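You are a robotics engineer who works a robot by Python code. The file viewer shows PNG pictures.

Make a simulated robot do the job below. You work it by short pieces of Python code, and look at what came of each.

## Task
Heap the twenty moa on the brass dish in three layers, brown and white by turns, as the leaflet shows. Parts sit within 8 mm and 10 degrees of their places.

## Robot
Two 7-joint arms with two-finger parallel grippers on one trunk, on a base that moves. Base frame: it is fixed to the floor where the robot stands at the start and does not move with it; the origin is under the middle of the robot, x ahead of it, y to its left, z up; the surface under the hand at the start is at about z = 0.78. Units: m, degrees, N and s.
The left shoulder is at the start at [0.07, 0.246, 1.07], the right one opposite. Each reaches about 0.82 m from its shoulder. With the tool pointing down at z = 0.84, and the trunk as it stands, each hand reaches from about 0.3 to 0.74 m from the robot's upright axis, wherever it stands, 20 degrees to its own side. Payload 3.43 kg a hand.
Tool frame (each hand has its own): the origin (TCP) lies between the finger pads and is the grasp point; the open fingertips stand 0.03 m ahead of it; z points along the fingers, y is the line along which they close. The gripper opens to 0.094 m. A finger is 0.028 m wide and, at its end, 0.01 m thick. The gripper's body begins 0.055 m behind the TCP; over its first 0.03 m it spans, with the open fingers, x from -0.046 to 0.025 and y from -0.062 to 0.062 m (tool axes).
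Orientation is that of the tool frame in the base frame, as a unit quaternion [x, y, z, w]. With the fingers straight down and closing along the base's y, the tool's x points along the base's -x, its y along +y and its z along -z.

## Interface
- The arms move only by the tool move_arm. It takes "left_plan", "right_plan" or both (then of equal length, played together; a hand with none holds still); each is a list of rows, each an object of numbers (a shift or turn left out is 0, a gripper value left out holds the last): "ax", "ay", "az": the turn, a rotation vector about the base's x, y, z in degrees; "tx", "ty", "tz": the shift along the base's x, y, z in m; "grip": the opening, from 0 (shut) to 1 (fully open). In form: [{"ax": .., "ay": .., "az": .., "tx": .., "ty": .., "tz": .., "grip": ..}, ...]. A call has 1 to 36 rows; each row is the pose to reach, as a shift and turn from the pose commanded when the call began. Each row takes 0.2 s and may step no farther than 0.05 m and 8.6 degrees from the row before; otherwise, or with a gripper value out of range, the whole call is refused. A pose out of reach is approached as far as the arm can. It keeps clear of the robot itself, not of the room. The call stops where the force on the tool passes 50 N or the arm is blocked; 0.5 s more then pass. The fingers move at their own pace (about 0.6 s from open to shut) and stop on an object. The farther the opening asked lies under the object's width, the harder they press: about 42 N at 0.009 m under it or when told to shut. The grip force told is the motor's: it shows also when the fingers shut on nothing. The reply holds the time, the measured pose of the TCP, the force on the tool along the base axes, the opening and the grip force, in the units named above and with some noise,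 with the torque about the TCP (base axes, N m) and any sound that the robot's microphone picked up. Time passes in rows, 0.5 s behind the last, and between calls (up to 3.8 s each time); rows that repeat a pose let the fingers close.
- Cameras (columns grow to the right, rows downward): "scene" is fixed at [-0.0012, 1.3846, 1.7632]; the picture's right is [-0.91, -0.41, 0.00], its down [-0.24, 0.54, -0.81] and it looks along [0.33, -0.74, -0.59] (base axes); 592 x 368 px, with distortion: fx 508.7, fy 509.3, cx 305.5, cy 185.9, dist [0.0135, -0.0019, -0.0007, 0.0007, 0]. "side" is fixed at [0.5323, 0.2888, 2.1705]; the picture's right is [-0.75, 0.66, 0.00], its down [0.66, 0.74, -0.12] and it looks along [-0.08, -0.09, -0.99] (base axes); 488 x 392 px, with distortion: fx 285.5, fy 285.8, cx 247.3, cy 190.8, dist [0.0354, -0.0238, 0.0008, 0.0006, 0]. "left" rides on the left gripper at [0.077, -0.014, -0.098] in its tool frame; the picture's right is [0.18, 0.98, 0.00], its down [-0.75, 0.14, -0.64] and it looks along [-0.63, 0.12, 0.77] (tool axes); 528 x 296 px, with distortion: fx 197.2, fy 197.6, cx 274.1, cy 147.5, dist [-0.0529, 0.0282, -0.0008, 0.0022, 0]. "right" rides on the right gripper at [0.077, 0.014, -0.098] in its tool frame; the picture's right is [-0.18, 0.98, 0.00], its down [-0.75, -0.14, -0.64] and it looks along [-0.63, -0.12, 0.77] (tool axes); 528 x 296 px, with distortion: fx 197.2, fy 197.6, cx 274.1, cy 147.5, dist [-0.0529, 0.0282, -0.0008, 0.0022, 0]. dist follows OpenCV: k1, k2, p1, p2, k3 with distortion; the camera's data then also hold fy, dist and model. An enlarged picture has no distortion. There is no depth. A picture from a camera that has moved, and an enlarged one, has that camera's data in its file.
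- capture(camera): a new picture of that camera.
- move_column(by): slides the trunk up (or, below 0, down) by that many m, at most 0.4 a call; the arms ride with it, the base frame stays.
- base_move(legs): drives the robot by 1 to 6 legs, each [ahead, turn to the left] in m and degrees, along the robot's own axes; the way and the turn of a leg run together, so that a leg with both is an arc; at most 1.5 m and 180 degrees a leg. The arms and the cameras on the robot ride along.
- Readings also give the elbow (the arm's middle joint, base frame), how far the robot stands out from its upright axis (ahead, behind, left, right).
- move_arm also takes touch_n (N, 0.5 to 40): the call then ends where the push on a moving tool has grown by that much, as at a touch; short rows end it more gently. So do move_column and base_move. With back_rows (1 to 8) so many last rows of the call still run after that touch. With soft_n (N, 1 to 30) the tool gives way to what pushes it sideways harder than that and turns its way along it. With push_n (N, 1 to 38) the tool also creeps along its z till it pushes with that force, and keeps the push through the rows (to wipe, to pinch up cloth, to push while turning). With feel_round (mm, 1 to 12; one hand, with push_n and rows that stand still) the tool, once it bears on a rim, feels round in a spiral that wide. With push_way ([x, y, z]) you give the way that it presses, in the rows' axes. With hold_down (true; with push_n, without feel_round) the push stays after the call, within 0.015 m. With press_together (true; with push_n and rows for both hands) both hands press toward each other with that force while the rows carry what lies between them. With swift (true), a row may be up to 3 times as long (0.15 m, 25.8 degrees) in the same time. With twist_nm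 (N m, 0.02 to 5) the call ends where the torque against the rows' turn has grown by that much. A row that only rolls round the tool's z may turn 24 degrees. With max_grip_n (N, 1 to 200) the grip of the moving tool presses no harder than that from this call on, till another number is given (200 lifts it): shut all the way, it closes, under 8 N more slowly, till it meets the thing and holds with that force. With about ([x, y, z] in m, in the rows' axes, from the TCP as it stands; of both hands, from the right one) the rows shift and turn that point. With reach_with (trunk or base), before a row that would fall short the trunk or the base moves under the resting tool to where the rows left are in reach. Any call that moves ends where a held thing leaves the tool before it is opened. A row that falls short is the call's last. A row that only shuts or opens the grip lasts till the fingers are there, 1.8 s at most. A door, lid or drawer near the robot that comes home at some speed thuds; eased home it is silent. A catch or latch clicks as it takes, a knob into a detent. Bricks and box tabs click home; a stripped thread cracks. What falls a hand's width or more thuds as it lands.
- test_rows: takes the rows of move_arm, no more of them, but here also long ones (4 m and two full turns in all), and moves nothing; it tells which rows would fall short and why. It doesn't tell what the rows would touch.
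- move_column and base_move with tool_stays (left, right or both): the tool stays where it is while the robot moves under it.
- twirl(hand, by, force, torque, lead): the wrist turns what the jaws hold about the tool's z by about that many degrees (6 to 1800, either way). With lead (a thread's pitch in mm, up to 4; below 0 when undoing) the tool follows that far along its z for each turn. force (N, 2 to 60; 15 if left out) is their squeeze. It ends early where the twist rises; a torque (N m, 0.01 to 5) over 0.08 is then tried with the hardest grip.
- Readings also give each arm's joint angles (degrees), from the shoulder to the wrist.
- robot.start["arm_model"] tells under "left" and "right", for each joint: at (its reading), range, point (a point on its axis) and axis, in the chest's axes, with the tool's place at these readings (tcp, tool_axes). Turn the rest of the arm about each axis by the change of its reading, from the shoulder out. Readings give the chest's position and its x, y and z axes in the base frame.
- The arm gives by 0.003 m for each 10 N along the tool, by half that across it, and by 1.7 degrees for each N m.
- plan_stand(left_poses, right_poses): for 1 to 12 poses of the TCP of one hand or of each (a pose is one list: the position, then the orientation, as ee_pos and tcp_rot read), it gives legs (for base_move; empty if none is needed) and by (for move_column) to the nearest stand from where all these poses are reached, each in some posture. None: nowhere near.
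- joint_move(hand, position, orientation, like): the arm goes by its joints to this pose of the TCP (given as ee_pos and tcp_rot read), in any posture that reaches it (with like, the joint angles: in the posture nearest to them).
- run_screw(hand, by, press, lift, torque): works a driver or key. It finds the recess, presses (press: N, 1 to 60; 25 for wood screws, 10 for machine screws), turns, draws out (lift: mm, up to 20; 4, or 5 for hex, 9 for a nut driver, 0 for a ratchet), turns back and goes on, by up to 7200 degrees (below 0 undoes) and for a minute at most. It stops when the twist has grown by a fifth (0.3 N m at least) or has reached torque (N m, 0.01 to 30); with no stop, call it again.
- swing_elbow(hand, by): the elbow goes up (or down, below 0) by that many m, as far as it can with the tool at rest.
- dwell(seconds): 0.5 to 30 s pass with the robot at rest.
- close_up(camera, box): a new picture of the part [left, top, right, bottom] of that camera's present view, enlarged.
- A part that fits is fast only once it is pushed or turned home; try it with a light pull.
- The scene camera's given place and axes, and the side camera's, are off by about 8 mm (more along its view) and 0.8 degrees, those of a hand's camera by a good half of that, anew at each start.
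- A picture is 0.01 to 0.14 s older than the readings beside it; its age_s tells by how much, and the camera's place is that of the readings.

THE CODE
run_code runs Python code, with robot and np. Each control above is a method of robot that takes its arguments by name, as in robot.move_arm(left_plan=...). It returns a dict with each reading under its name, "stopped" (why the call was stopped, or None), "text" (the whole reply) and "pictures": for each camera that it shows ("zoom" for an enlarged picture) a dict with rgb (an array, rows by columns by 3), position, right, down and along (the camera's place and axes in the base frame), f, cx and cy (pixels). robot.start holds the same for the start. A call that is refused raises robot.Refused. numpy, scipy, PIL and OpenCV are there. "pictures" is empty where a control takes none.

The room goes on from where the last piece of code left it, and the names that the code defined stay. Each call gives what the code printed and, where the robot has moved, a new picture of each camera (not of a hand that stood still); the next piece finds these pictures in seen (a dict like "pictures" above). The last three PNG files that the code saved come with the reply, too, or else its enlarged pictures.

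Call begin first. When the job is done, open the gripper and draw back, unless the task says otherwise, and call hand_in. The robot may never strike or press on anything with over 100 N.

Request:
begin()

```text
The code runs in /workdir/runs/start0.
time_s: 0.0
left_ee_pos: [0.5583, 0.2224, 1.0245]
left_tcp_rot: [0.0, 1.0, 0.0, 0.001]
left_ft_force: [0.1, 0.2, 0.2]
left_moment: [-0.01, 0.0, -0.03]
left_grip_width: 0.0944
left_gripper_force: 0.0
left_joint angles: [150.8, 2.0, 6.0, 82.3, 18.4, -81.5, 29.4]
left_elbow: [0.2387, 0.252, 1.3098]
right_ee_pos: [0.3831, -0.1808, 1.0462]
right_tcp_rot: [0.0, 1.0, 0.0, -0.001]
right_ft_force: [-0.8, 0.1, 0.4]
right_moment: [-0.01, 0.0, -0.02]
right_grip_width: 0.0941
right_gripper_force: 0.2
right_joint angles: [153.4, 48.6, 51.7, 121.0, 97.8, 102.2, -155.1]
right_elbow: [0.1805, -0.4494, 1.2483]
trunk travel left (down, up): [-0.65, 0.19]
robot x, y, heading: [-0.0029, 0.0012, 0.1]
stands out: [0.615, 0.272, 0.309, 0.524]
chest position: [0.0008, 0.0007, 1.0699]
chest axes: [[1.0, 0.0, -0.0001], [0.0, 1.0, 0.0], [0.0001, 0.0, 1.0]]
at 0 s; pictures: scene, right, left, side
```

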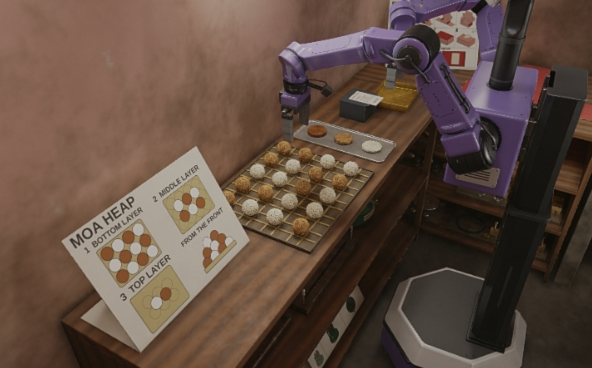

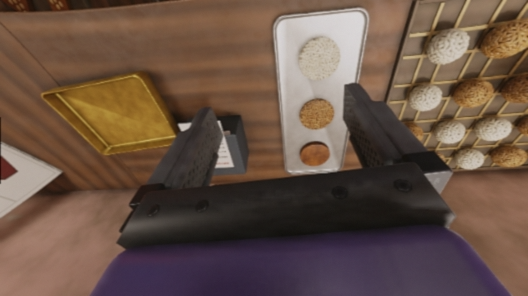

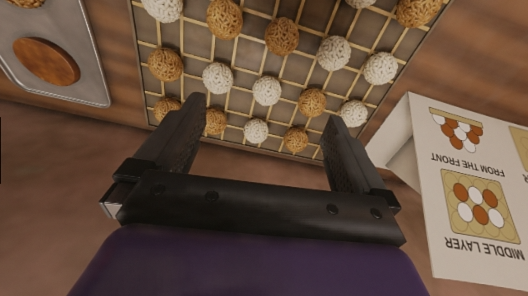

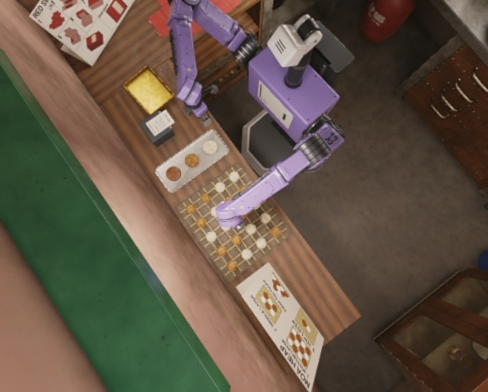

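```python
from PIL import Image
def save(p,name):
    Image.fromarray(p['rgb']).save(name)
r=robot.close_up(camera='scene',box=[55,140,255,360]); save(r['pictures']['zoom'],'a.png'); print(r['text'])
r=robot.close_up(camera='scene',box=[210,110,410,260]); save(r['pictures']['zoom'],'b.png')
r=robot.close_up(camera='side',box=[110,50,310,290]); save(r['pictures']['zoom'],'c.png')
print({k:(v if k!='rgb' else v.shape) for k,v in r['pictures']['zoom'].items()})
print(robot.start.keys())
for c,p in robot.start['pictures'].items(): print(c,{k:(v if k!='rgb' else v.shape) for k,v in p.items()})
```

```text
1.70 times; it has an f, cx and cy of its own
{'position': array([0.5323, 0.2888, 2.1705]), 'right': array([-0.7496,  0.6619,  0.    ]), 'down': array([ 0.6573,  0.7442, -0.1188]), 'along': array([-0.0786, -0.089 , -0.9929]), 'f': 469.2, 'cx': 304.7, 'cy': 229.6, 'age_s': 0.074, 'rgb': (392, 488, 3)}
dict_keys(['stopped', 'text', 'time_s', 'left_ee_pos', 'left_tcp_rot', 'left_ft_force', 'left_moment', 'left_grip_width', 'left_gripper_force', 'left_joint angles', 'left_elbow', 'right_ee_pos', 'right_tcp_rot', 'right_ft_force', 'right_moment', 'right_grip_width', 'right_gripper_force', 'right_joint angles', 'right_elbow', 'trunk travel left (down, up)', 'robot x, y, heading', 'stands out', 'chest position', 'chest axes', 'pictures', 'arm_model'])
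scene {'position': array([-1.2000e-03,  1.3846e+00,  1.7632e+00]), 'right': array([-0.9108, -0.4129,  0.    ]), 'down': array([-0.2434,  0.5369, -0.8078]), 'along': array([ 0.3335, -0.7357, -0.5895]), 'f': 508.7, 'cx': 305.5, 'cy': 185.9, 'fy': 509.3, 'dist': array([ 0.0135, -0.0019, -0.0007,  0.0007,  0.    ]), 'model': 'radial', 'age_s': 0.081, 'rgb': (368, 592, 3)}
right {'position': array([ 0.3066, -0.167 ,  1.1445]), 'right': array([1.853e-01, 9.827e-01, 3.000e-04]), 'down': array([ 0.7533, -0.1422,  0.6421]), 'along': array([ 0.631 , -0.1188, -0.7666]), 'f': 197.2, 'cx': 274.1, 'cy': 147.5, 'fy': 197.6, 'dist': array([-0.0529,  0.0282, -0.0008,  0.0022,  0.    ]), 'model': 'radial', 'age_s': 0.085, 'rgb': (296, 528, 3)}
left {'position': array([0.4818, 0.2065, 1.1214]), 'right': array([-0.1843,  0.9829,  0.0015]), 'down': array([0.754 , 0.1405, 0.6416]), 'along': array([ 0.6304,  0.1194, -0.7669]), 'f': 197.2, 'cx': 274.1, 'cy': 147.5, 'fy': 197.6, 'dist': array([-0.0529,  0.0282, -0.0008,  0.0022,  0.    ]), 'model': 'radial', 'age_s': 0.085, 'rgb': (296, 528, 3)}
side {'position': array([0.5323, 0.2888, 2.1705]), 'right': array([-0.7496,  0.6619,  0.    ]), 'down': array([ 0.6573,  0.7442, -0.1188]), 'along': array([-0.0786, -0.089 , -0.9929]), 'f': 285.5, 'cx': 247.3, 'cy': 190.8, 'fy': 285.8, 'dist': array([ 0.0354, -0.0238,  0.0008,  0.0006,  0.    ]), 'model': 'radial', 'age_s': 0.074, 'rgb': (392, 488, 3)}
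at 0 s; pictures: a.png, b.png, c.png
```

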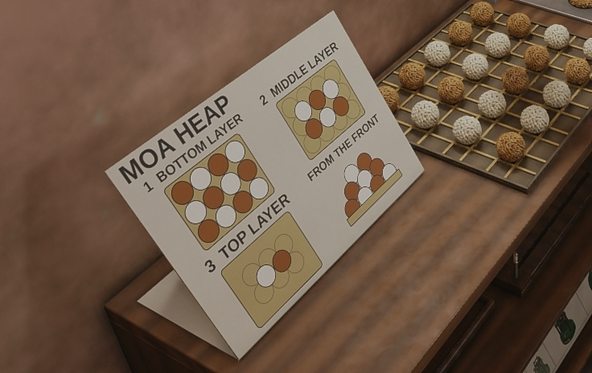

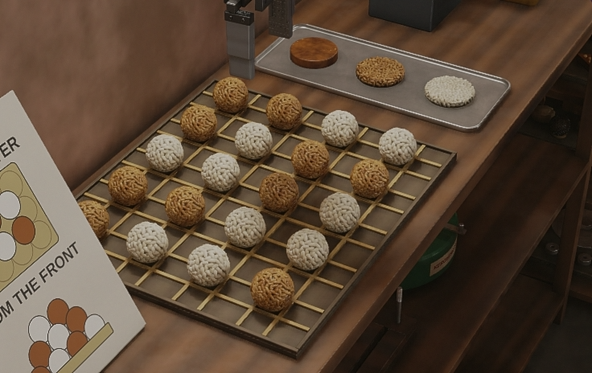

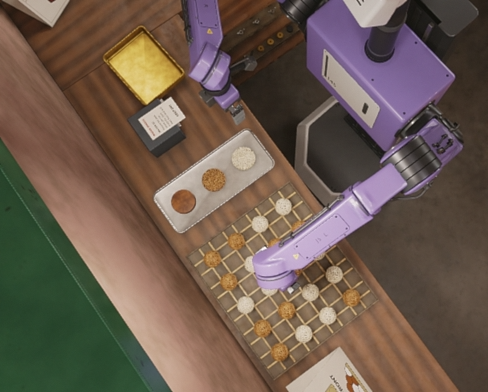

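```python
def zoom(cam,box,name,up=1):
    r=robot.close_up(camera=cam,box=box); p=r['pictures']['zoom']
    im=Image.fromarray(p['rgb'])
    if up!=1: im=im.resize((int(im.width*up),int(im.height*up)),Image.LANCZOS)
    im.save(name); return p
zoom('scene',[60,190,200,345],'a.png',2)
zoom('scene',[140,150,255,280],'b.png',2)
zoom('side',[115,60,195,145],'c.png',2)
```

```text
at 0 s; pictures: a.png, b.png, c.png
```

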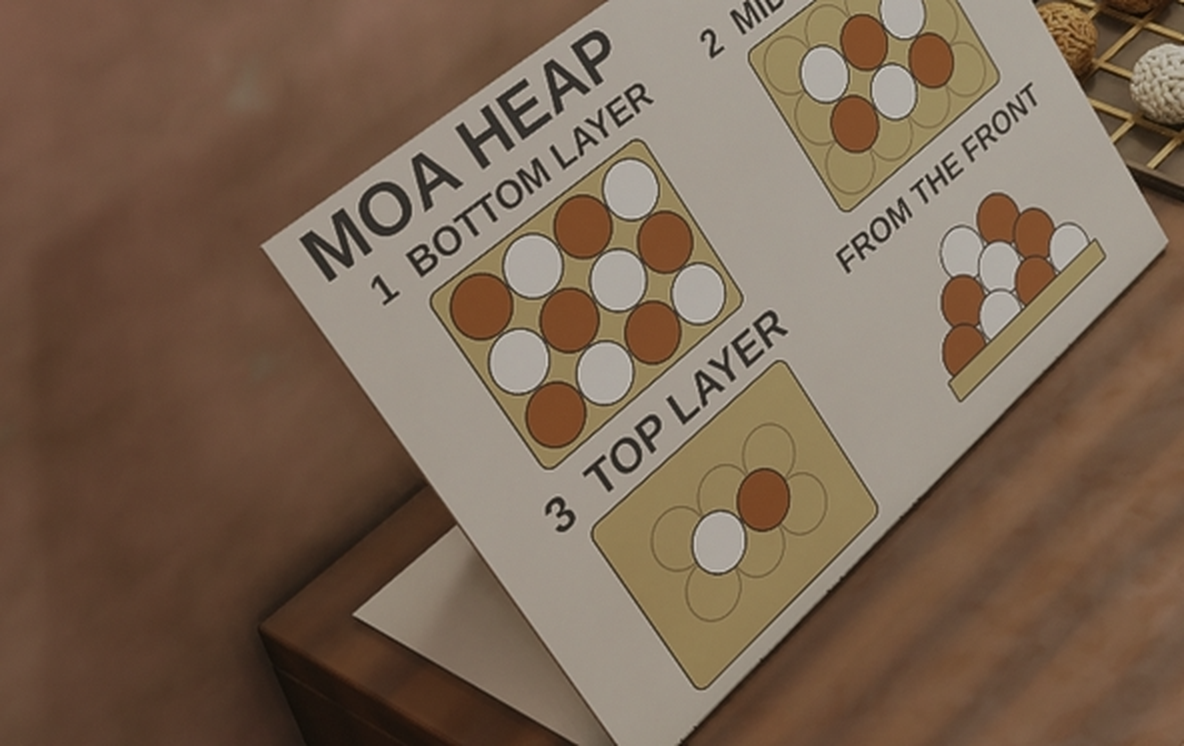

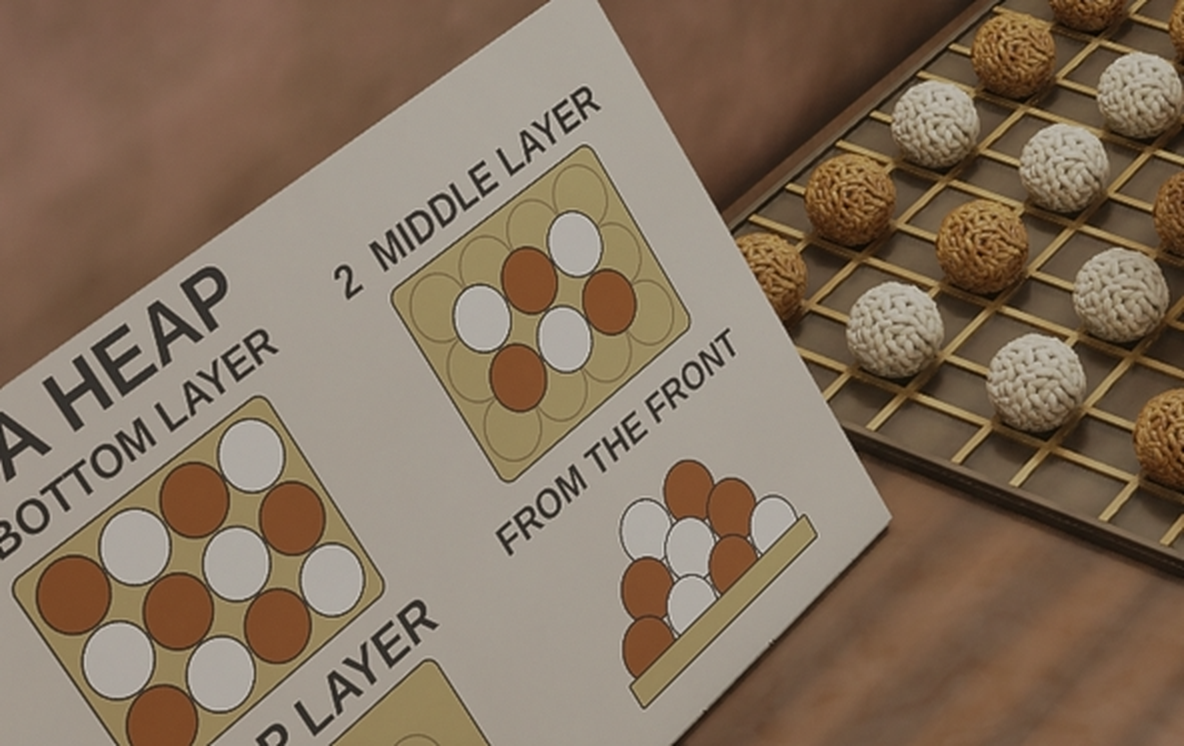

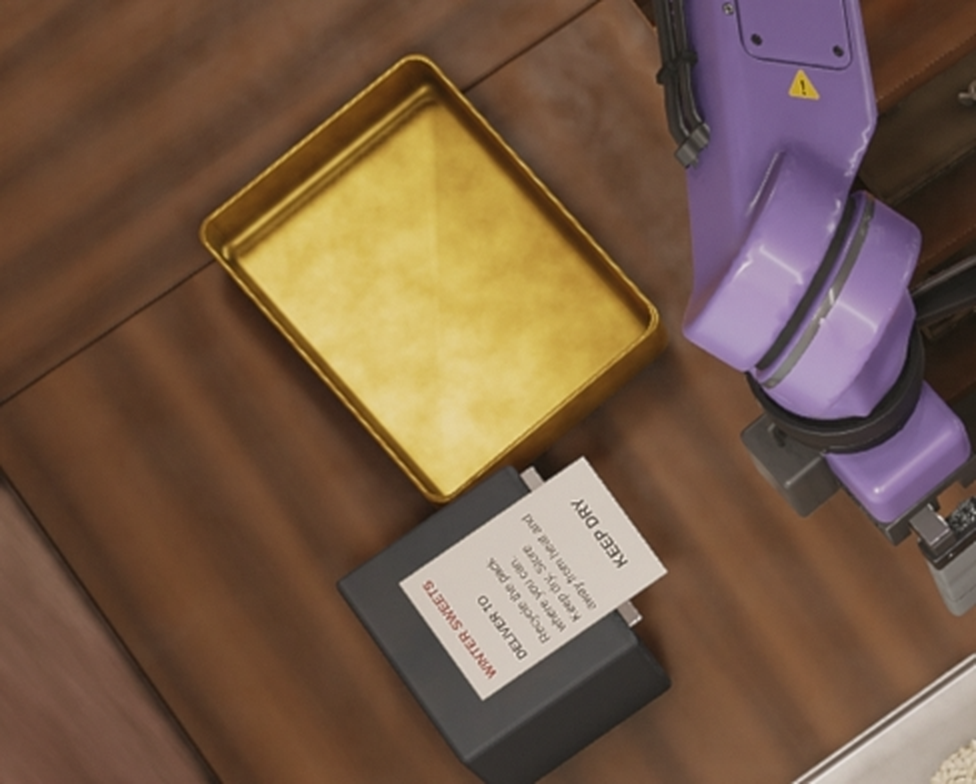

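```python
import cv2
from scipy.spatial.transform import Rotation as Rot
def ray(p,u,v):
    fy=p.get('fy',p['f'])
    if 'dist' in p:
        K=np.array([[p['f'],0,p['cx']],[0,fy,p['cy']],[0,0,1.]])
        x,y=cv2.undistortPoints(np.array([[[u,v]]],float),K,np.array(p['dist'],float))[0,0]
    else:
        x,y=(u-p['cx'])/p['f'],(v-p['cy'])/fy
    d=x*np.array(p['right'])+y*np.array(p['down'])+np.array(p['along'])
    return np.array(p['position']),d/np.linalg.norm(d)
def onz(p,u,v,z):
    o,d=ray(p,u,v); return o+d*(z-o[2])/d[2]
def proj(p,X):
    X=np.atleast_2d(X)-np.array(p['position'])
    c=np.stack([X@p['right'],X@p['down'],X@p['along']],1)
    fy=p.get('fy',p['f'])
    K=np.array([[p['f'],0,p['cx']],[0,fy,p['cy']],[0,0,1.]])
    return cv2.projectPoints(c,np.zeros(3),np.zeros(3),K,np.array(p.get('dist',np.zeros(5)),float))[0][:,0]
S=robot.start['pictures']
for n,(u,v) in dict(d1=(147,66),d2=(123,85),d3=(151,115),d4=(175,94)).items(): print(n,onz(S['side'],u,v,0.81))
for n,(u,v) in dict(d1=(42,94),d2=(143,72),d3=(182,140),d4=(106,155)).items(): print(n,onz(S['right'],u,v,0.81))
for n,(u,v) in dict(b1=(234,176),b2=(191,208),b3=(231,268),b4=(274,235),box=(160,123)).items(): print(n,onz(S['side'],u,v,0.81))
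print(robot.start['arm_model'])
```

```text
d1 [ 0.38470992 -0.63992304  0.81      ]
d2 [ 0.53769522 -0.64083219  0.81      ]
d3 [ 0.53162191 -0.42969287  0.81      ]
d4 [ 0.37344034 -0.43496996  0.81      ]
d1 [ 0.37774352 -0.61481617  0.81      ]
d2 [ 0.3755632  -0.40824682  0.81      ]
d3 [ 0.52406822 -0.41159949  0.81      ]
d4 [ 0.53132028 -0.61275321  0.81      ]
b1 [0.42514426 0.07043682 0.81      ]
b2 [0.67994601 0.05117406 0.81      ]
b3 [0.71960641 0.38661331 0.81      ]
b4 [0.4689353  0.40678835 0.81      ]
box [ 0.5243736 -0.3691321  0.81     ]
{'left': {'at': [150.79, 1.96, 5.95, 82.33, 18.36, -81.46, 29.35], 'range': [[-66.0, 170.0], [-23.0, 147.0], [-147.0, 147.0], [2.0, 144.0], [-164.0, 164.0], [-164.0, 164.0], [-172.0, 172.0]], 'point': [[0.0699, 0.1771, 0.0001], [0.0699, 0.2463, 0.0001], [0.1122, 0.2493, 0.0758], [0.2368, 0.2532, 0.2384], [0.347, 0.2441, 0.2272], [0.5579, 0.2217, 0.145], [0.5579, 0.2217, 0.09]], 'axis': [[0.0, -1.0, 0.0], [-0.8729, 0.0, 0.4879], [-0.4876, -0.0342, -0.8724], [0.074, 0.994, -0.0803], [-0.9272, 0.0982, 0.3615], [-0.4244, -0.7548, 0.5002], [0.0, 0.0, 1.0]], 'slides': [False, False, False, False, False, False, False], 'tcp': [0.5579, 0.2217, -0.045], 'tool_axes': [[-1.0, -0.0001, 0.0], [-0.0001, 1.0, 0.0], [0.0, 0.0, -1.0]]}, 'right': {'at': [153.44, 48.65, 51.7, 121.04, 97.77, 102.24, -155.14], 'range': [[-66.0, 170.0], [-23.0, 147.0], [-147.0, 147.0], [2.0, 144.0], [-164.0, 164.0], [-164.0, 164.0], [-172.0, 172.0]], 'point': [[0.0699, -0.177, 0.0001], [0.0699, -0.2462, 0.0001], [0.0955, -0.3114, 0.0514], [0.1796, -0.4482, 0.1786], [0.2583, -0.3704, 0.1878], [0.3831, -0.1813, 0.1671], [0.3831, -0.1813, 0.1121]], 'axis': [[0.0, -1.0, 0.0], [0.8945, 0.0, -0.447], [0.2953, -0.7506, 0.591], [-0.494, 0.4095, 0.767], [0.5484, 0.8313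, -0.0907], [-0.3625, 0.7861, -0.5006], [0.001, 0.0, -1.0]], 'slides': [False, False, False, False, False, False, False], 'tcp': [0.3832, -0.1813, -0.0229], 'tool_axes': [[-1.0, 0.0013, -0.001], [0.0013, 1.0, -0.0001], [0.001, 0.0, -1.0]]}}
at 0 s; pictures: none, as the robot has not moved
```

```python
R0=Rot.from_quat([0,1,0,0])
def ori(yaw=0,tilt=0,roll=0):
    # tilt>0: fingers lean toward +x (before yaw)
    return Rot.from_euler('z',yaw,degrees=True)*Rot.from_euler('y',-tilt,degrees=True)*Rot.from_euler('x',roll,degrees=True)*R0
last=robot.start
cmd={h:[np.array(last[h+'_ee_pos']),Rot.from_quat(last[h+'_tcp_rot'])] for h in('left','right')}
def resync(h,r=None):
    r=r or last
    cmd[h]=[np.array(r[h+'_ee_pos']),Rot.from_quat(r[h+'_tcp_rot'])]
def mkrows(h,wps,step=0.04,astep=7.5):
    p0,q0=cmd[h]; p,q=p0,q0; rows=[]
    for w in wps:
        P=np.array(w.get('p',p),float); Q=w.get('q',q)
        dq=(Q*q.inv()).as_rotvec()
        n=max(1,int(np.ceil(np.linalg.norm(P-p)/w.get('step',step)-1e-9)),int(np.ceil(np.degrees(np.linalg.norm(dq))/w.get('astep',astep)-1e-9)),w.get('n',1))
        for i in range(1,n+1):
            pp=p+(P-p)*i/n; qq=Rot.from_rotvec(dq*i/n)*q
            rows.append((pp,qq,w.get('g')))
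        p,q=P,Q
    return rows
def fmt(h,rows):
    p0,q0=cmd[h]; out=[]
    for pp,qq,g in rows:
        a=(qq*q0.inv()).as_rotvec(degrees=True); t=pp-p0
        d=dict(ax=float(a[0]),ay=float(a[1]),az=float(a[2]),tx=float(t[0]),ty=float(t[1]),tz=float(t[2]))
        if g is not None: d['grip']=float(g)
        out.append(d)
    return out
def go(h,wps,step=0.04,astep=7.5,quiet=False,**kw):
    global last
    if isinstance(wps,dict): wps=[wps]
    rows=mkrows(h,wps,step,astep)
    while rows:
        ch,rows=rows[:36],rows[36:]
        r=robot.move_arm(**{h+'_plan':fmt(h,ch)},**kw); last=r
        cmd[h]=[ch[-1][0],ch[-1][1]]
        if r['stopped']:
            print('STOPPED',r['stopped']); resync(h,r); break
    e=np.array(r[h+'_ee_pos'])-cmd[h][0]; ea=np.degrees((Rot.from_quat(r[h+'_tcp_rot'])*cmd[h][1].inv()).magnitude())
    if not quiet or np.linalg.norm(e)>0.003 or ea>1.5:
        print(h,'t',r['time_s'],'pos',r[h+'_ee_pos'],'err mm',np.round(e*1000,1),'deg %.1f'%ea,'F',r[h+'_ft_force'],'w',r[h+'_grip_width'],'gf',r[h+'_gripper_force'])
    for l in r['text'].split('\n'):
        if any(k in l.lower() for k in('sound','heard','thud','click','crack','short','left the')): print('   >>',l)
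    return r
def test(h,wps):
    if isinstance(wps,dict): wps=[wps]
    rows=mkrows(h,wps,step=10,astep=170)
    return robot.test_rows(**{h+'_plan':fmt(h,rows)})['text']
print(test('right',[dict(p=[0.42,-0.5,1.02],q=ori())]))
r=go('right',dict(p=[0.42,-0.5,1.02],q=ori()))
print(r['text']); print(r['pictures'].keys())
```

```text
right hand would fall short: row 1 (row 1: joint 1, 7 at its end (1 is at the shoulder); short by 0.207 m and 2.0 degrees; another posture of the arm reaches the last pose; with reach_with the robot looks for a place from which the rows are in reach)
right t 1.3 pos [0.3943, -0.2859, 1.0374] err mm [-25.7 214.1  17.4] deg 0.4 F [0.1, 0.8, 0.4] w 0.0941 gf 0.2
   >> right hand out of reach, approached as far as the arm can: row 4 (row 4: joint 1, 7 at its end (1 is at the shoulder); short by 0.036 m and 0.0 degrees)
time_s: 1.3
left_ee_pos: [0.5583, 0.2226, 1.0244]
left_tcp_rot: [0.0, 1.0, 0.0, 0.001]
left_ft_force: [-0.8, 0.3, -0.4]
left_moment: [0.01, -0.01, 0.03]
left_grip_width: 0.0944
left_gripper_force: 0.1
left_joint angles: [150.7, 2.0, 6.0, 82.3, 18.4, -81.5, 29.4]
left_elbow: [0.2387, 0.252, 1.3098]
right_ee_pos: [0.3943, -0.2859, 1.0374]
right_tcp_rot: [0.003, 1.0, 0.001, 0.002]
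right_ft_force: [0.1, 0.8, 0.4]
right_moment: [0.0, 0.02, -0.02]
right_grip_width: 0.0941
right_gripper_force: 0.2
right_joint angles: [169.0, 60.1, 30.2, 120.9, 89.6, 107.1, -172.4]
right_elbow: [0.1232, -0.4902, 1.2211]
right hand out of reach, approached as far as the arm can: row 4 (row 4: joint 1, 7 at its end (1 is at the shoulder); short by 0.036 m and 0.0 degrees)
right joints allow a turn about the tool's z of: [340.0, 0.0]
trunk travel left (down, up): [-0.65, 0.19]
robot x, y, heading: [-0.0029, 0.0012, 0.1]
stands out: [0.615, 0.272, 0.309, 0.57]
chest position: [0.0007, 0.0009, 1.0699]
chest axes: [[1.0, 0.0001, 0.0], [-0.0001, 1.0, -0.0001], [0.0, 0.0001, 1.0]]
dict_keys([])
at 1 s; pictures: scene, right, side
```

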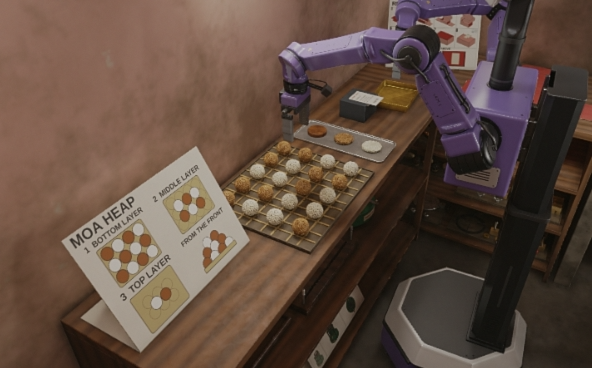

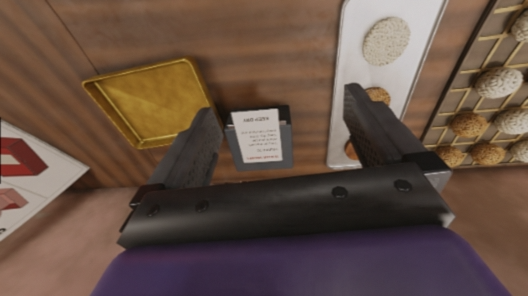

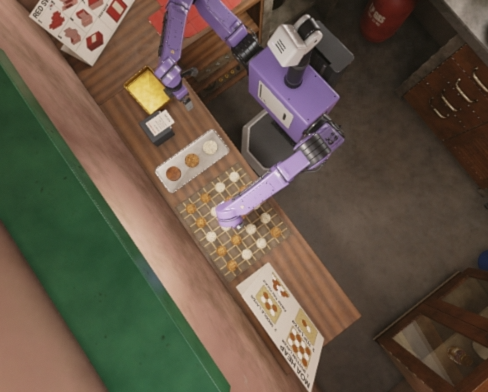

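```python
from scipy.optimize import least_squares
AM=robot.start['arm_model']
def fk(h,q,chest=np.array([0,0,1.07])):
    m=AM[h]; Rm=np.eye(3); t=np.zeros(3); pts=[]
    for i in range(7):
        a=np.array(m['axis'][i]); a/=np.linalg.norm(a); p=np.array(m['point'][i])
        pts.append(Rm@p+t+chest)
        Ri=Rot.from_rotvec(a*np.radians(q[i]-m['at'][i])).as_matrix()
        t=Rm@(p-Ri@p)+t; Rm=Rm@Ri
    return Rm@np.array(m['tcp'])+t+chest, Rot.from_matrix(Rm@np.array(m['tool_axes']).T), np.array(pts)
def ik(h,P,Q,q0,chest=np.array([0,0,1.07]),w=1e-4,marg=3):
    rg=np.array(AM[h]['range']); lo,hi=rg[:,0]+marg,rg[:,1]-marg
    def f(q):
        p,r,_=fk(h,q,chest)
        return np.r_[(p-P),0.2*(r*Q.inv()).as_rotvec(),w*np.radians(q-q0)*10]
    s=least_squares(f,np.clip(q0,lo+.1,hi-.1),bounds=(lo,hi))
    p,r,pts=fk(h,s.x,chest)
    return s.x,np.linalg.norm(p-P),np.degrees((r*Q.inv()).magnitude()),pts
print(fk('right',last['right_joint angles'])[0],last['right_ee_pos'])
q0=np.array([145,25,0,90,-20,-85,0.])
for P in([0.42,-0.5,1.02],[0.45,-0.52,0.84],[0.5,-0.59,0.84],[0.41,-0.45,0.84],[0.43,0.07,0.84],[0.5,0.07,0.84],[0.45,0.07,0.98],[0.6,0.07,0.84]):
    for yaw in(-90,0,90):
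        q,e,ea,pts=ik('right',np.array(P),ori(yaw),q0)
        print(P,yaw,np.round(q),'%.3f %.1f'%(e,ea),'elbow',np.round(pts[3],2))
```

```text
[ 0.39327193 -0.28668954  1.03748931] [0.3943, -0.2859, 1.0374]
[0.42, -0.5, 1.02] -90 [165.  11. -34.  98.  20. -74.  75.] 0.000 0.0 elbow [ 0.17 -0.32  1.33]
[0.42, -0.5, 1.02] 0 [167.  14. -32.  98.  15. -75. -11.] 0.000 0.0 elbow [ 0.16 -0.33  1.33]
[0.42, -0.5, 1.02] 90 [ 167.   85.   32.   98.  -30. -138.  -26.] 0.000 0.0 elbow [ 0.1  -0.53  1.1 ]
[0.45, -0.52, 0.84] -90 [142.  23. -28.  94.  15. -49.  66.] 0.000 0.0 elbow [ 0.25 -0.37  1.26]
[0.45, -0.52, 0.84] 0 [151.  43. -15.  94. -22. -56.   4.] 0.000 0.0 elbow [ 0.19 -0.45  1.24]
[0.45, -0.52, 0.84] 90 [157.  65.  -2.  94. -46. -74. -66.] 0.000 0.0 elbow [ 0.14 -0.51  1.17]
[0.5, -0.59, 0.84] -90 [131.  35. -19.  68.  10. -64.  73.] 0.000 0.0 elbow [ 0.26 -0.42  1.2 ]
[0.5, -0.59, 0.84] 0 [134.  49.  -3.  68. -15. -69.  -2.] 0.000 0.0 elbow [ 0.23 -0.46  1.18]
[0.5, -0.59, 0.84] 90 [132.  59.  13.  68. -32. -77. -82.] 0.000 0.0 elbow [ 0.2  -0.49  1.15]
[0.41, -0.45, 0.84] -90 [148.  13. -28. 112.  19. -39.  62.] 0.000 0.0 elbow [ 0.24 -0.32  1.29]
[0.41, -0.45, 0.84] 0 [158.  34. -20. 112. -24. -45.   8.] 0.000 0.0 elbow [ 0.18 -0.42  1.28]
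[0.41, -0.45, 0.84] 90 [ 150.   96.   26.  112.  -62. -107.  -36.] 0.000 0.0 elbow [ 0.09 -0.54  1.04]
[0.43, 0.07, 0.84] -90 [137. -20.  38.  91.  -5. -52. 157.] 0.000 0.0 elbow [ 0.27 -0.13  1.25]
[0.43, 0.07, 0.84] 0 [137. -20.  38.  91.  -5. -52.  67.] 0.000 0.0 elbow [ 0.27 -0.13  1.25]
[0.43, 0.07, 0.84] 90 [128. -11.  46.  91. -24. -59.  -8.] 0.000 0.0 elbow [ 0.3  -0.17  1.23]
[0.5, 0.07, 0.84] -90 [126. -20.  33.  74.  -3. -62. 154.] 0.000 0.0 elbow [ 0.3  -0.13  1.21]
[0.5, 0.07, 0.84] 0 [126. -20.  33.  74.  -3. -62.  64.] 0.000 0.0 elbow [ 0.3  -0.13  1.21]
[0.5, 0.07, 0.84] 90 [121. -13.  42.  74. -18. -67. -16.] 0.000 0.0 elbow [ 0.32 -0.16  1.19]
[0.45, 0.07, 0.98] -90 [153. -20.  35.  84.  20. -74. 151.] 0.000 0.0 elbow [ 0.21 -0.13  1.3 ]
[0.45, 0.07, 0.98] 0 [151. -18.  37.  84.  16. -74.  63.] 0.000 0.0 elbow [ 0.22 -0.14  1.3 ]
[0.45, 0.07, 0.98] 90 [140.  -6.  51.  84.  -6. -79. -10.] 0.000 0.0 elbow [ 0.27 -0.19  1.28]
[0.6, 0.07, 0.84] -90 [ 99. -20.  45.  30. -16. -90. 157.] 0.000 0.0 elbow [ 0.33 -0.13  1.09]
[0.6, 0.07, 0.84] 0 [ 99. -20.  45.  30. -16. -91.  67.] 0.000 0.0 elbow [ 0.33 -0.13  1.09]
[0.6, 0.07, 0.84] 90 [ 99. -20.  45.  30. -16. -91. -23.] 0.000 0.0 elbow [ 0.33 -0.13  1.09]
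at 1 s; pictures: none, as the robot has not moved
```

```python
r=robot.move_column(by=0.10); last=r; resync('left'); resync('right')
print(r['left_ee_pos'],r['right_ee_pos'],r['chest position'],r['stopped'])
CH=np.array([0,0,1.17])
P=np.array([0.44,-0.45,1.10])
q,e,ea,pts=ik('right',P,ori(),np.array([150,30,-10,90,0,-70,0.]),CH); print(q,e)
try:
    r=robot.joint_move(hand='right',position=P.tolist(),orientation=ori().as_quat().tolist(),like=q.tolist()); last=r
    print(r['text']); cmd['right']=[P,ori()]
except robot.Refused as ex: print('refused',ex)
```

```text
[0.5587, 0.2217, 1.1242] [0.3943, -0.2871, 1.1369] [0.001, -0.0001, 1.1699] None
[166.99495363  15.59887996 -23.11701909 102.28039132   9.26723687
 -70.35683797  -1.76710824] 6.166785814576814e-06
time_s: 7.0
left_ee_pos: [0.5588, 0.2225, 1.1244]
left_tcp_rot: [0.0, 1.0, 0.0, 0.001]
left_ft_force: [-0.4, 0.2, 0.3]
left_moment: [-0.01, -0.01, -0.01]
left_grip_width: 0.0944
left_gripper_force: 0.1
left_joint angles: [150.8, 1.9, 5.9, 82.2, 18.5, -81.5, 29.4]
left_elbow: [0.2361, 0.2528, 1.4084]
right_ee_pos: [0.4403, -0.4501, 1.1009]
right_tcp_rot: [0.0, 1.0, -0.001, 0.0]
right_ft_force: [0.1, 0.5, 0.4]
right_moment: [-0.02, 0.0, 0.04]
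right_grip_width: 0.0941
right_gripper_force: 0.1
right_joint angles: [166.7, 14.6, -23.8, 102.4, 10.7, -70.2, -3.0]
right_elbow: [0.1598, -0.3313, 1.4334]
trunk travel left (down, up): [-0.75, 0.09]
robot x, y, heading: [-0.0029, 0.0012, 0.1]
stands out: [0.615, 0.272, 0.309, 0.512]
chest position: [0.0007, 0.0001, 1.1695]
chest axes: [[1.0, 0.0, -0.0001], [0.0, 1.0, -0.0001], [0.0001, 0.0001, 1.0]]
at 7 s; pictures: scene, right, left, side
```

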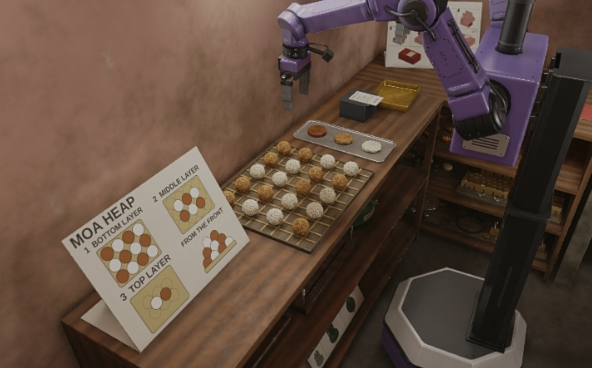

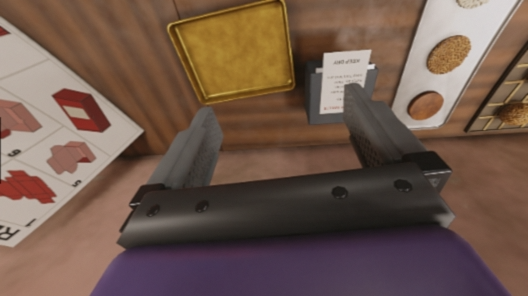

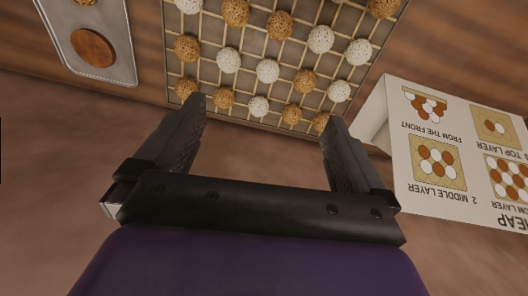

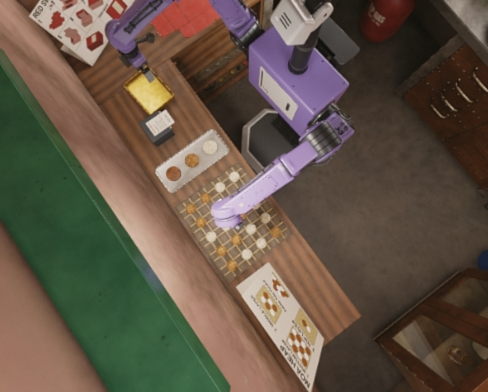

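```python
views={}
def snap(cam,name,box=None):
    if box is None:
        r=robot.capture(camera=cam); p=r['pictures'][cam]
    else:
        r=robot.close_up(camera=cam,box=[int(b) for b in box]); p=r['pictures']['zoom']
    views[name]=p; return p
r=go('right',dict(p=[0.40,-0.51,1.0],q=ori(0,-10)))
r=robot.capture(camera='right'); print(r['text'], r.keys())
p=snap('right','d0'); 
p=snap('right','d0z',[130,0,400,151]); 
Image.fromarray(p['rgb']).resize((1056,592),Image.LANCZOS).save('a.png')
print({k:(v if k!='rgb' else v.shape) for k,v in p.items()})
print({k:(v if k!='rgb' else v.shape) for k,v in views['d0'].items()})
```

```text
right t 8.4 pos [0.3998, -0.511, 0.9967] err mm [-0.2 -1.  -3.3] deg 0.3 F [-0.6, 0.7, -0.2] w 0.0941 gf 0.1
taken dict_keys(['stopped', 'text', 'taken', 'pictures'])
{'position': array([ 0.3426, -0.4956,  1.1077]), 'right': array([ 0.1815,  0.983 , -0.0278]), 'down': array([ 0.8535, -0.1435,  0.5008]), 'along': array([ 0.4883, -0.1146, -0.8652]), 'f': 376.6, 'cx': 283.3, 'cy': 288.5, 'age_s': 0.095, 'rgb': (296, 528, 3)}
{'position': array([ 0.3426, -0.4956,  1.1077]), 'right': array([ 0.1815,  0.983 , -0.0278]), 'down': array([ 0.8535, -0.1435,  0.5008]), 'along': array([ 0.4883, -0.1146, -0.8652]), 'f': 197.2, 'cx': 274.1, 'cy': 147.5, 'fy': 197.6, 'dist': array([-0.0529,  0.0282, -0.0008,  0.0022,  0.    ]), 'model': 'radial', 'age_s': 0.095, 'rgb': (296, 528, 3)}
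at 8 s; pictures: scene, right, side, a.png
```

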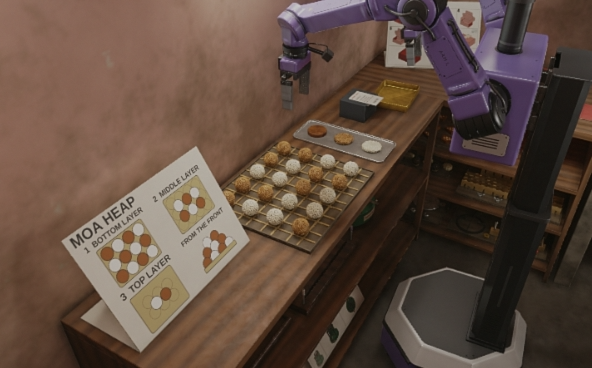

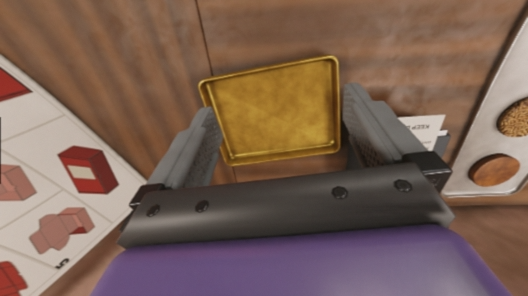

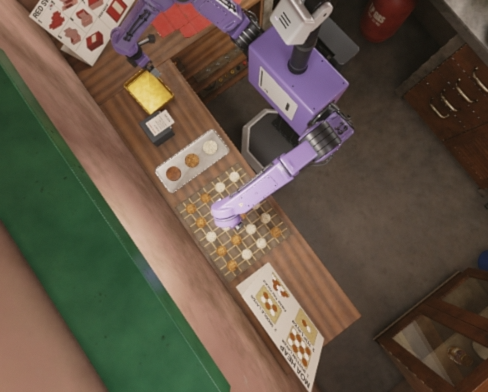

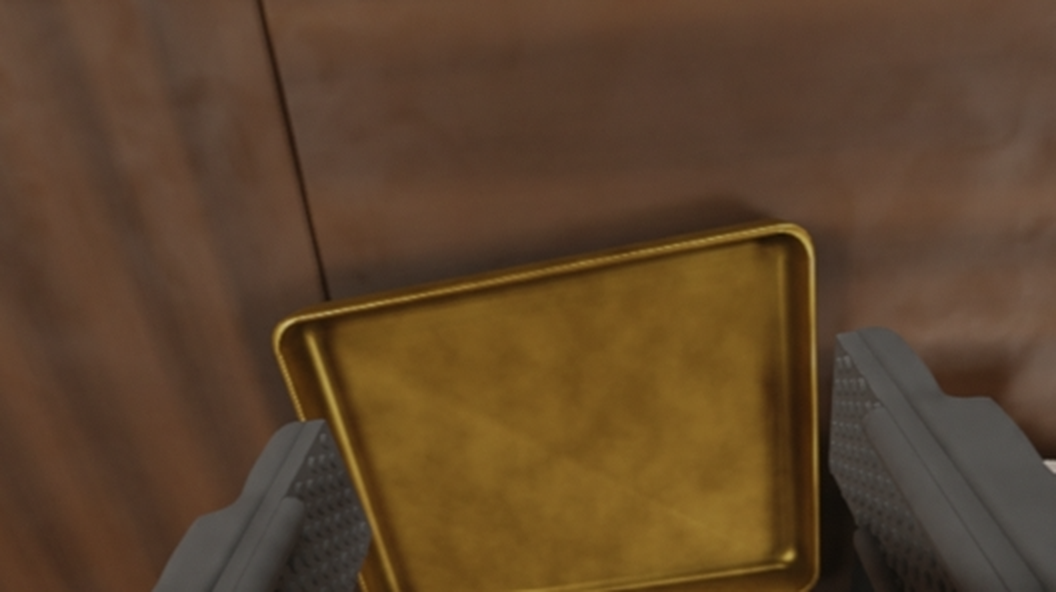

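```python
def boxfor(cam,X,margin=8):
    p=robot.capture(camera=cam)['pictures'][cam]
    uv=proj(p,X); l,t=uv.min(0)-margin; rr,b=uv.max(0)+margin
    H,W=p['rgb'].shape[:2]
    return [max(0,l),max(0,t),min(W,rr),min(H,b)],p
DC=np.array([[0.375,-0.62,0.81],[0.535,-0.62,0.81],[0.535,-0.41,0.81],[0.375,-0.41,0.81]])
def hold(h,n=2):
    return go(h,dict(n=n),quiet=True)
ims=[]
for i,(yaw,z,tilt,off) in enumerate([(0,1.0,-5,0.0),(-45,1.0,-5,0.0),(-90,1.0,-5,-0.01),(45,1.0,-5,0),(80,1.0,-5,-0.01)]):
    P=np.array([0.455-off*np.cos(np.radians(yaw)),-0.515-off*np.sin(np.radians(yaw)),z])
    t=test('right',dict(p=P,q=ori(yaw,tilt)))
    if 'short' in t: print(yaw,t); continue
    go('right',[dict(p=P,q=ori(yaw,tilt)),dict(n=2)])
    b,p=boxfor('right',DC); views['D%d'%i]=p
    p=snap('right','D%dz'%i,b); ims.append(p['rgb']); print(last['right_joint angles'])
while len(ims)<6: ims.append(ims[0]*0)
Image.fromarray(np.vstack([np.hstack(ims[0:2]),np.hstack(ims[2:4]),np.hstack(ims[4:6])])).save('a.png')
```

```text
right t 9.5 pos [0.4544, -0.5144, 0.999] err mm [-0.6  0.6 -1. ] deg 0.4 F [-0.5, -0.2, 0.6] w 0.0941 gf 0.1
[148.6, 25.6, -23.4, 89.9, 5.6, -66.0, -7.9]
right t 11.1 pos [0.456, -0.5156, 0.9996] err mm [ 1.  -0.6 -0.4] deg 0.1 F [-0.1, 0.1, 0.4] w 0.0941 gf 0.1
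[145.1, 20.0, -29.8, 89.1, 21.7, -66.4, 25.6]
right t 13.1 pos [0.4551, -0.5251, 0.999] err mm [ 0.1 -0.1 -1. ] deg 0.1 F [0.3, 0.1, -0.4] w 0.0941 gf 0.0
[142.3, 15.9, -36.2, 89.6, 35.3, -65.1, 59.0]
right t 17.2 pos [0.4543, -0.5166, 0.9997] err mm [-0.7 -1.6 -0.3] deg 0.2 F [0.3, -0.7, -1.2] w 0.0941 gf 0.1
[153.7, 32.5, -18.1, 93.1, -11.7, -64.3, -41.5]
right t 18.6 pos [0.456, -0.5057, 0.9991] err mm [-0.7 -0.5 -0.9] deg 0.3 F [0.2, -0.3, -0.3] w 0.0941 gf 0.0
[158.0, 38.6, -13.9, 96.9, -24.4, -64.0, -67.1]
at 19 s; pictures: scene, right, side, a.png
```

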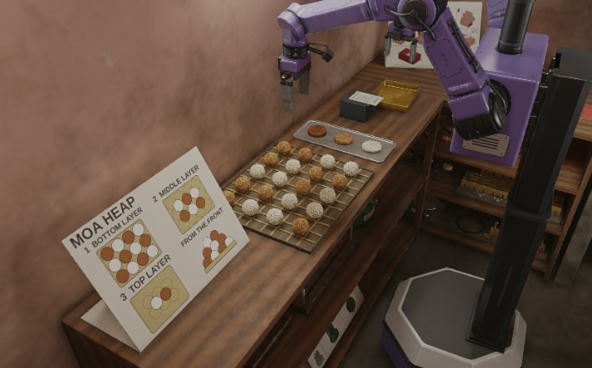

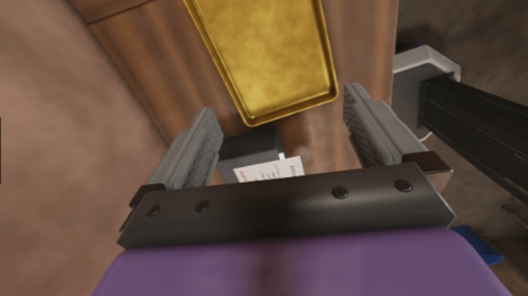

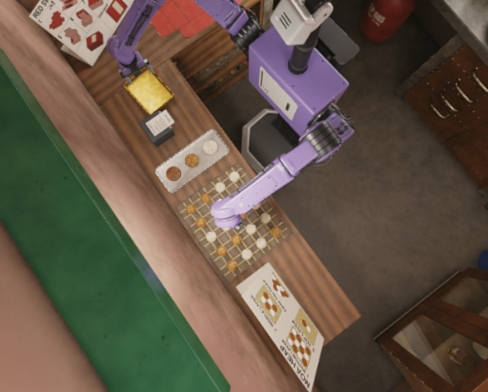

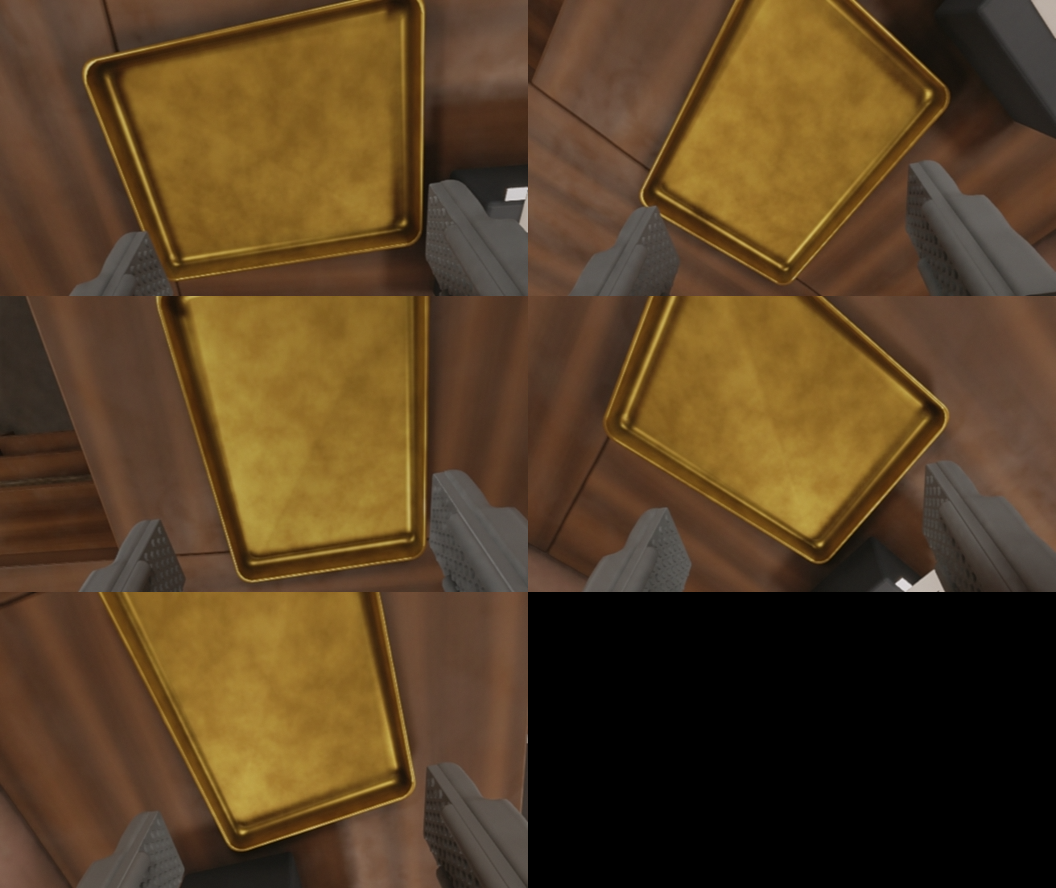

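```python
def tri(obs):
    A=np.zeros((3,3)); b=np.zeros(3)
    for p,(u,v) in obs:
        o,d=ray(p,u,v); M=np.eye(3)-np.outer(d,d); A+=M; b+=M@o
    return np.linalg.solve(A,b)
print('leaflet top R',tri([(S['scene'],(197,147)),(S['side'],(236,288))]))
print('leaflet bot R',tri([(S['scene'],(249,240)),(S['side'],(268,263))]))
print('leaflet bot L',tri([(S['scene'],(140,351)),(S['side'],(324,337))]))
go('right',[dict(p=[0.44,-0.45,1.03],q=ori(0))])
go('left',[dict(p=[0.50,0.20,1.08],q=ori(0,-5)),dict(n=2)])
p=snap('left','L0'); 
p=snap('left','L0z',[110,0,430,180]); Image.fromarray(p['rgb']).resize((1056,592),Image.LANCZOS).save('a.png')
```

```text
leaflet top R [0.73121632 0.44391005 1.04413081]
leaflet bot R [0.57773216 0.4851012  0.80399853]
leaflet bot L [0.61158914 0.89755572 0.80145891]
right t 21.3 pos [0.4413, -0.4491, 1.0303] err mm [1.3 0.9 0.3] deg 0.3 F [0.1, -0.1, 0.2] w 0.0941 gf 0.1
left t 22.3 pos [0.5, 0.1998, 1.0812] err mm [ 0.  -0.2  1.2] deg 0.2 F [-0.4, 0.1, 0.2] w 0.0944 gf 0.0
at 22 s; pictures: scene, right, left, side, a.png
```

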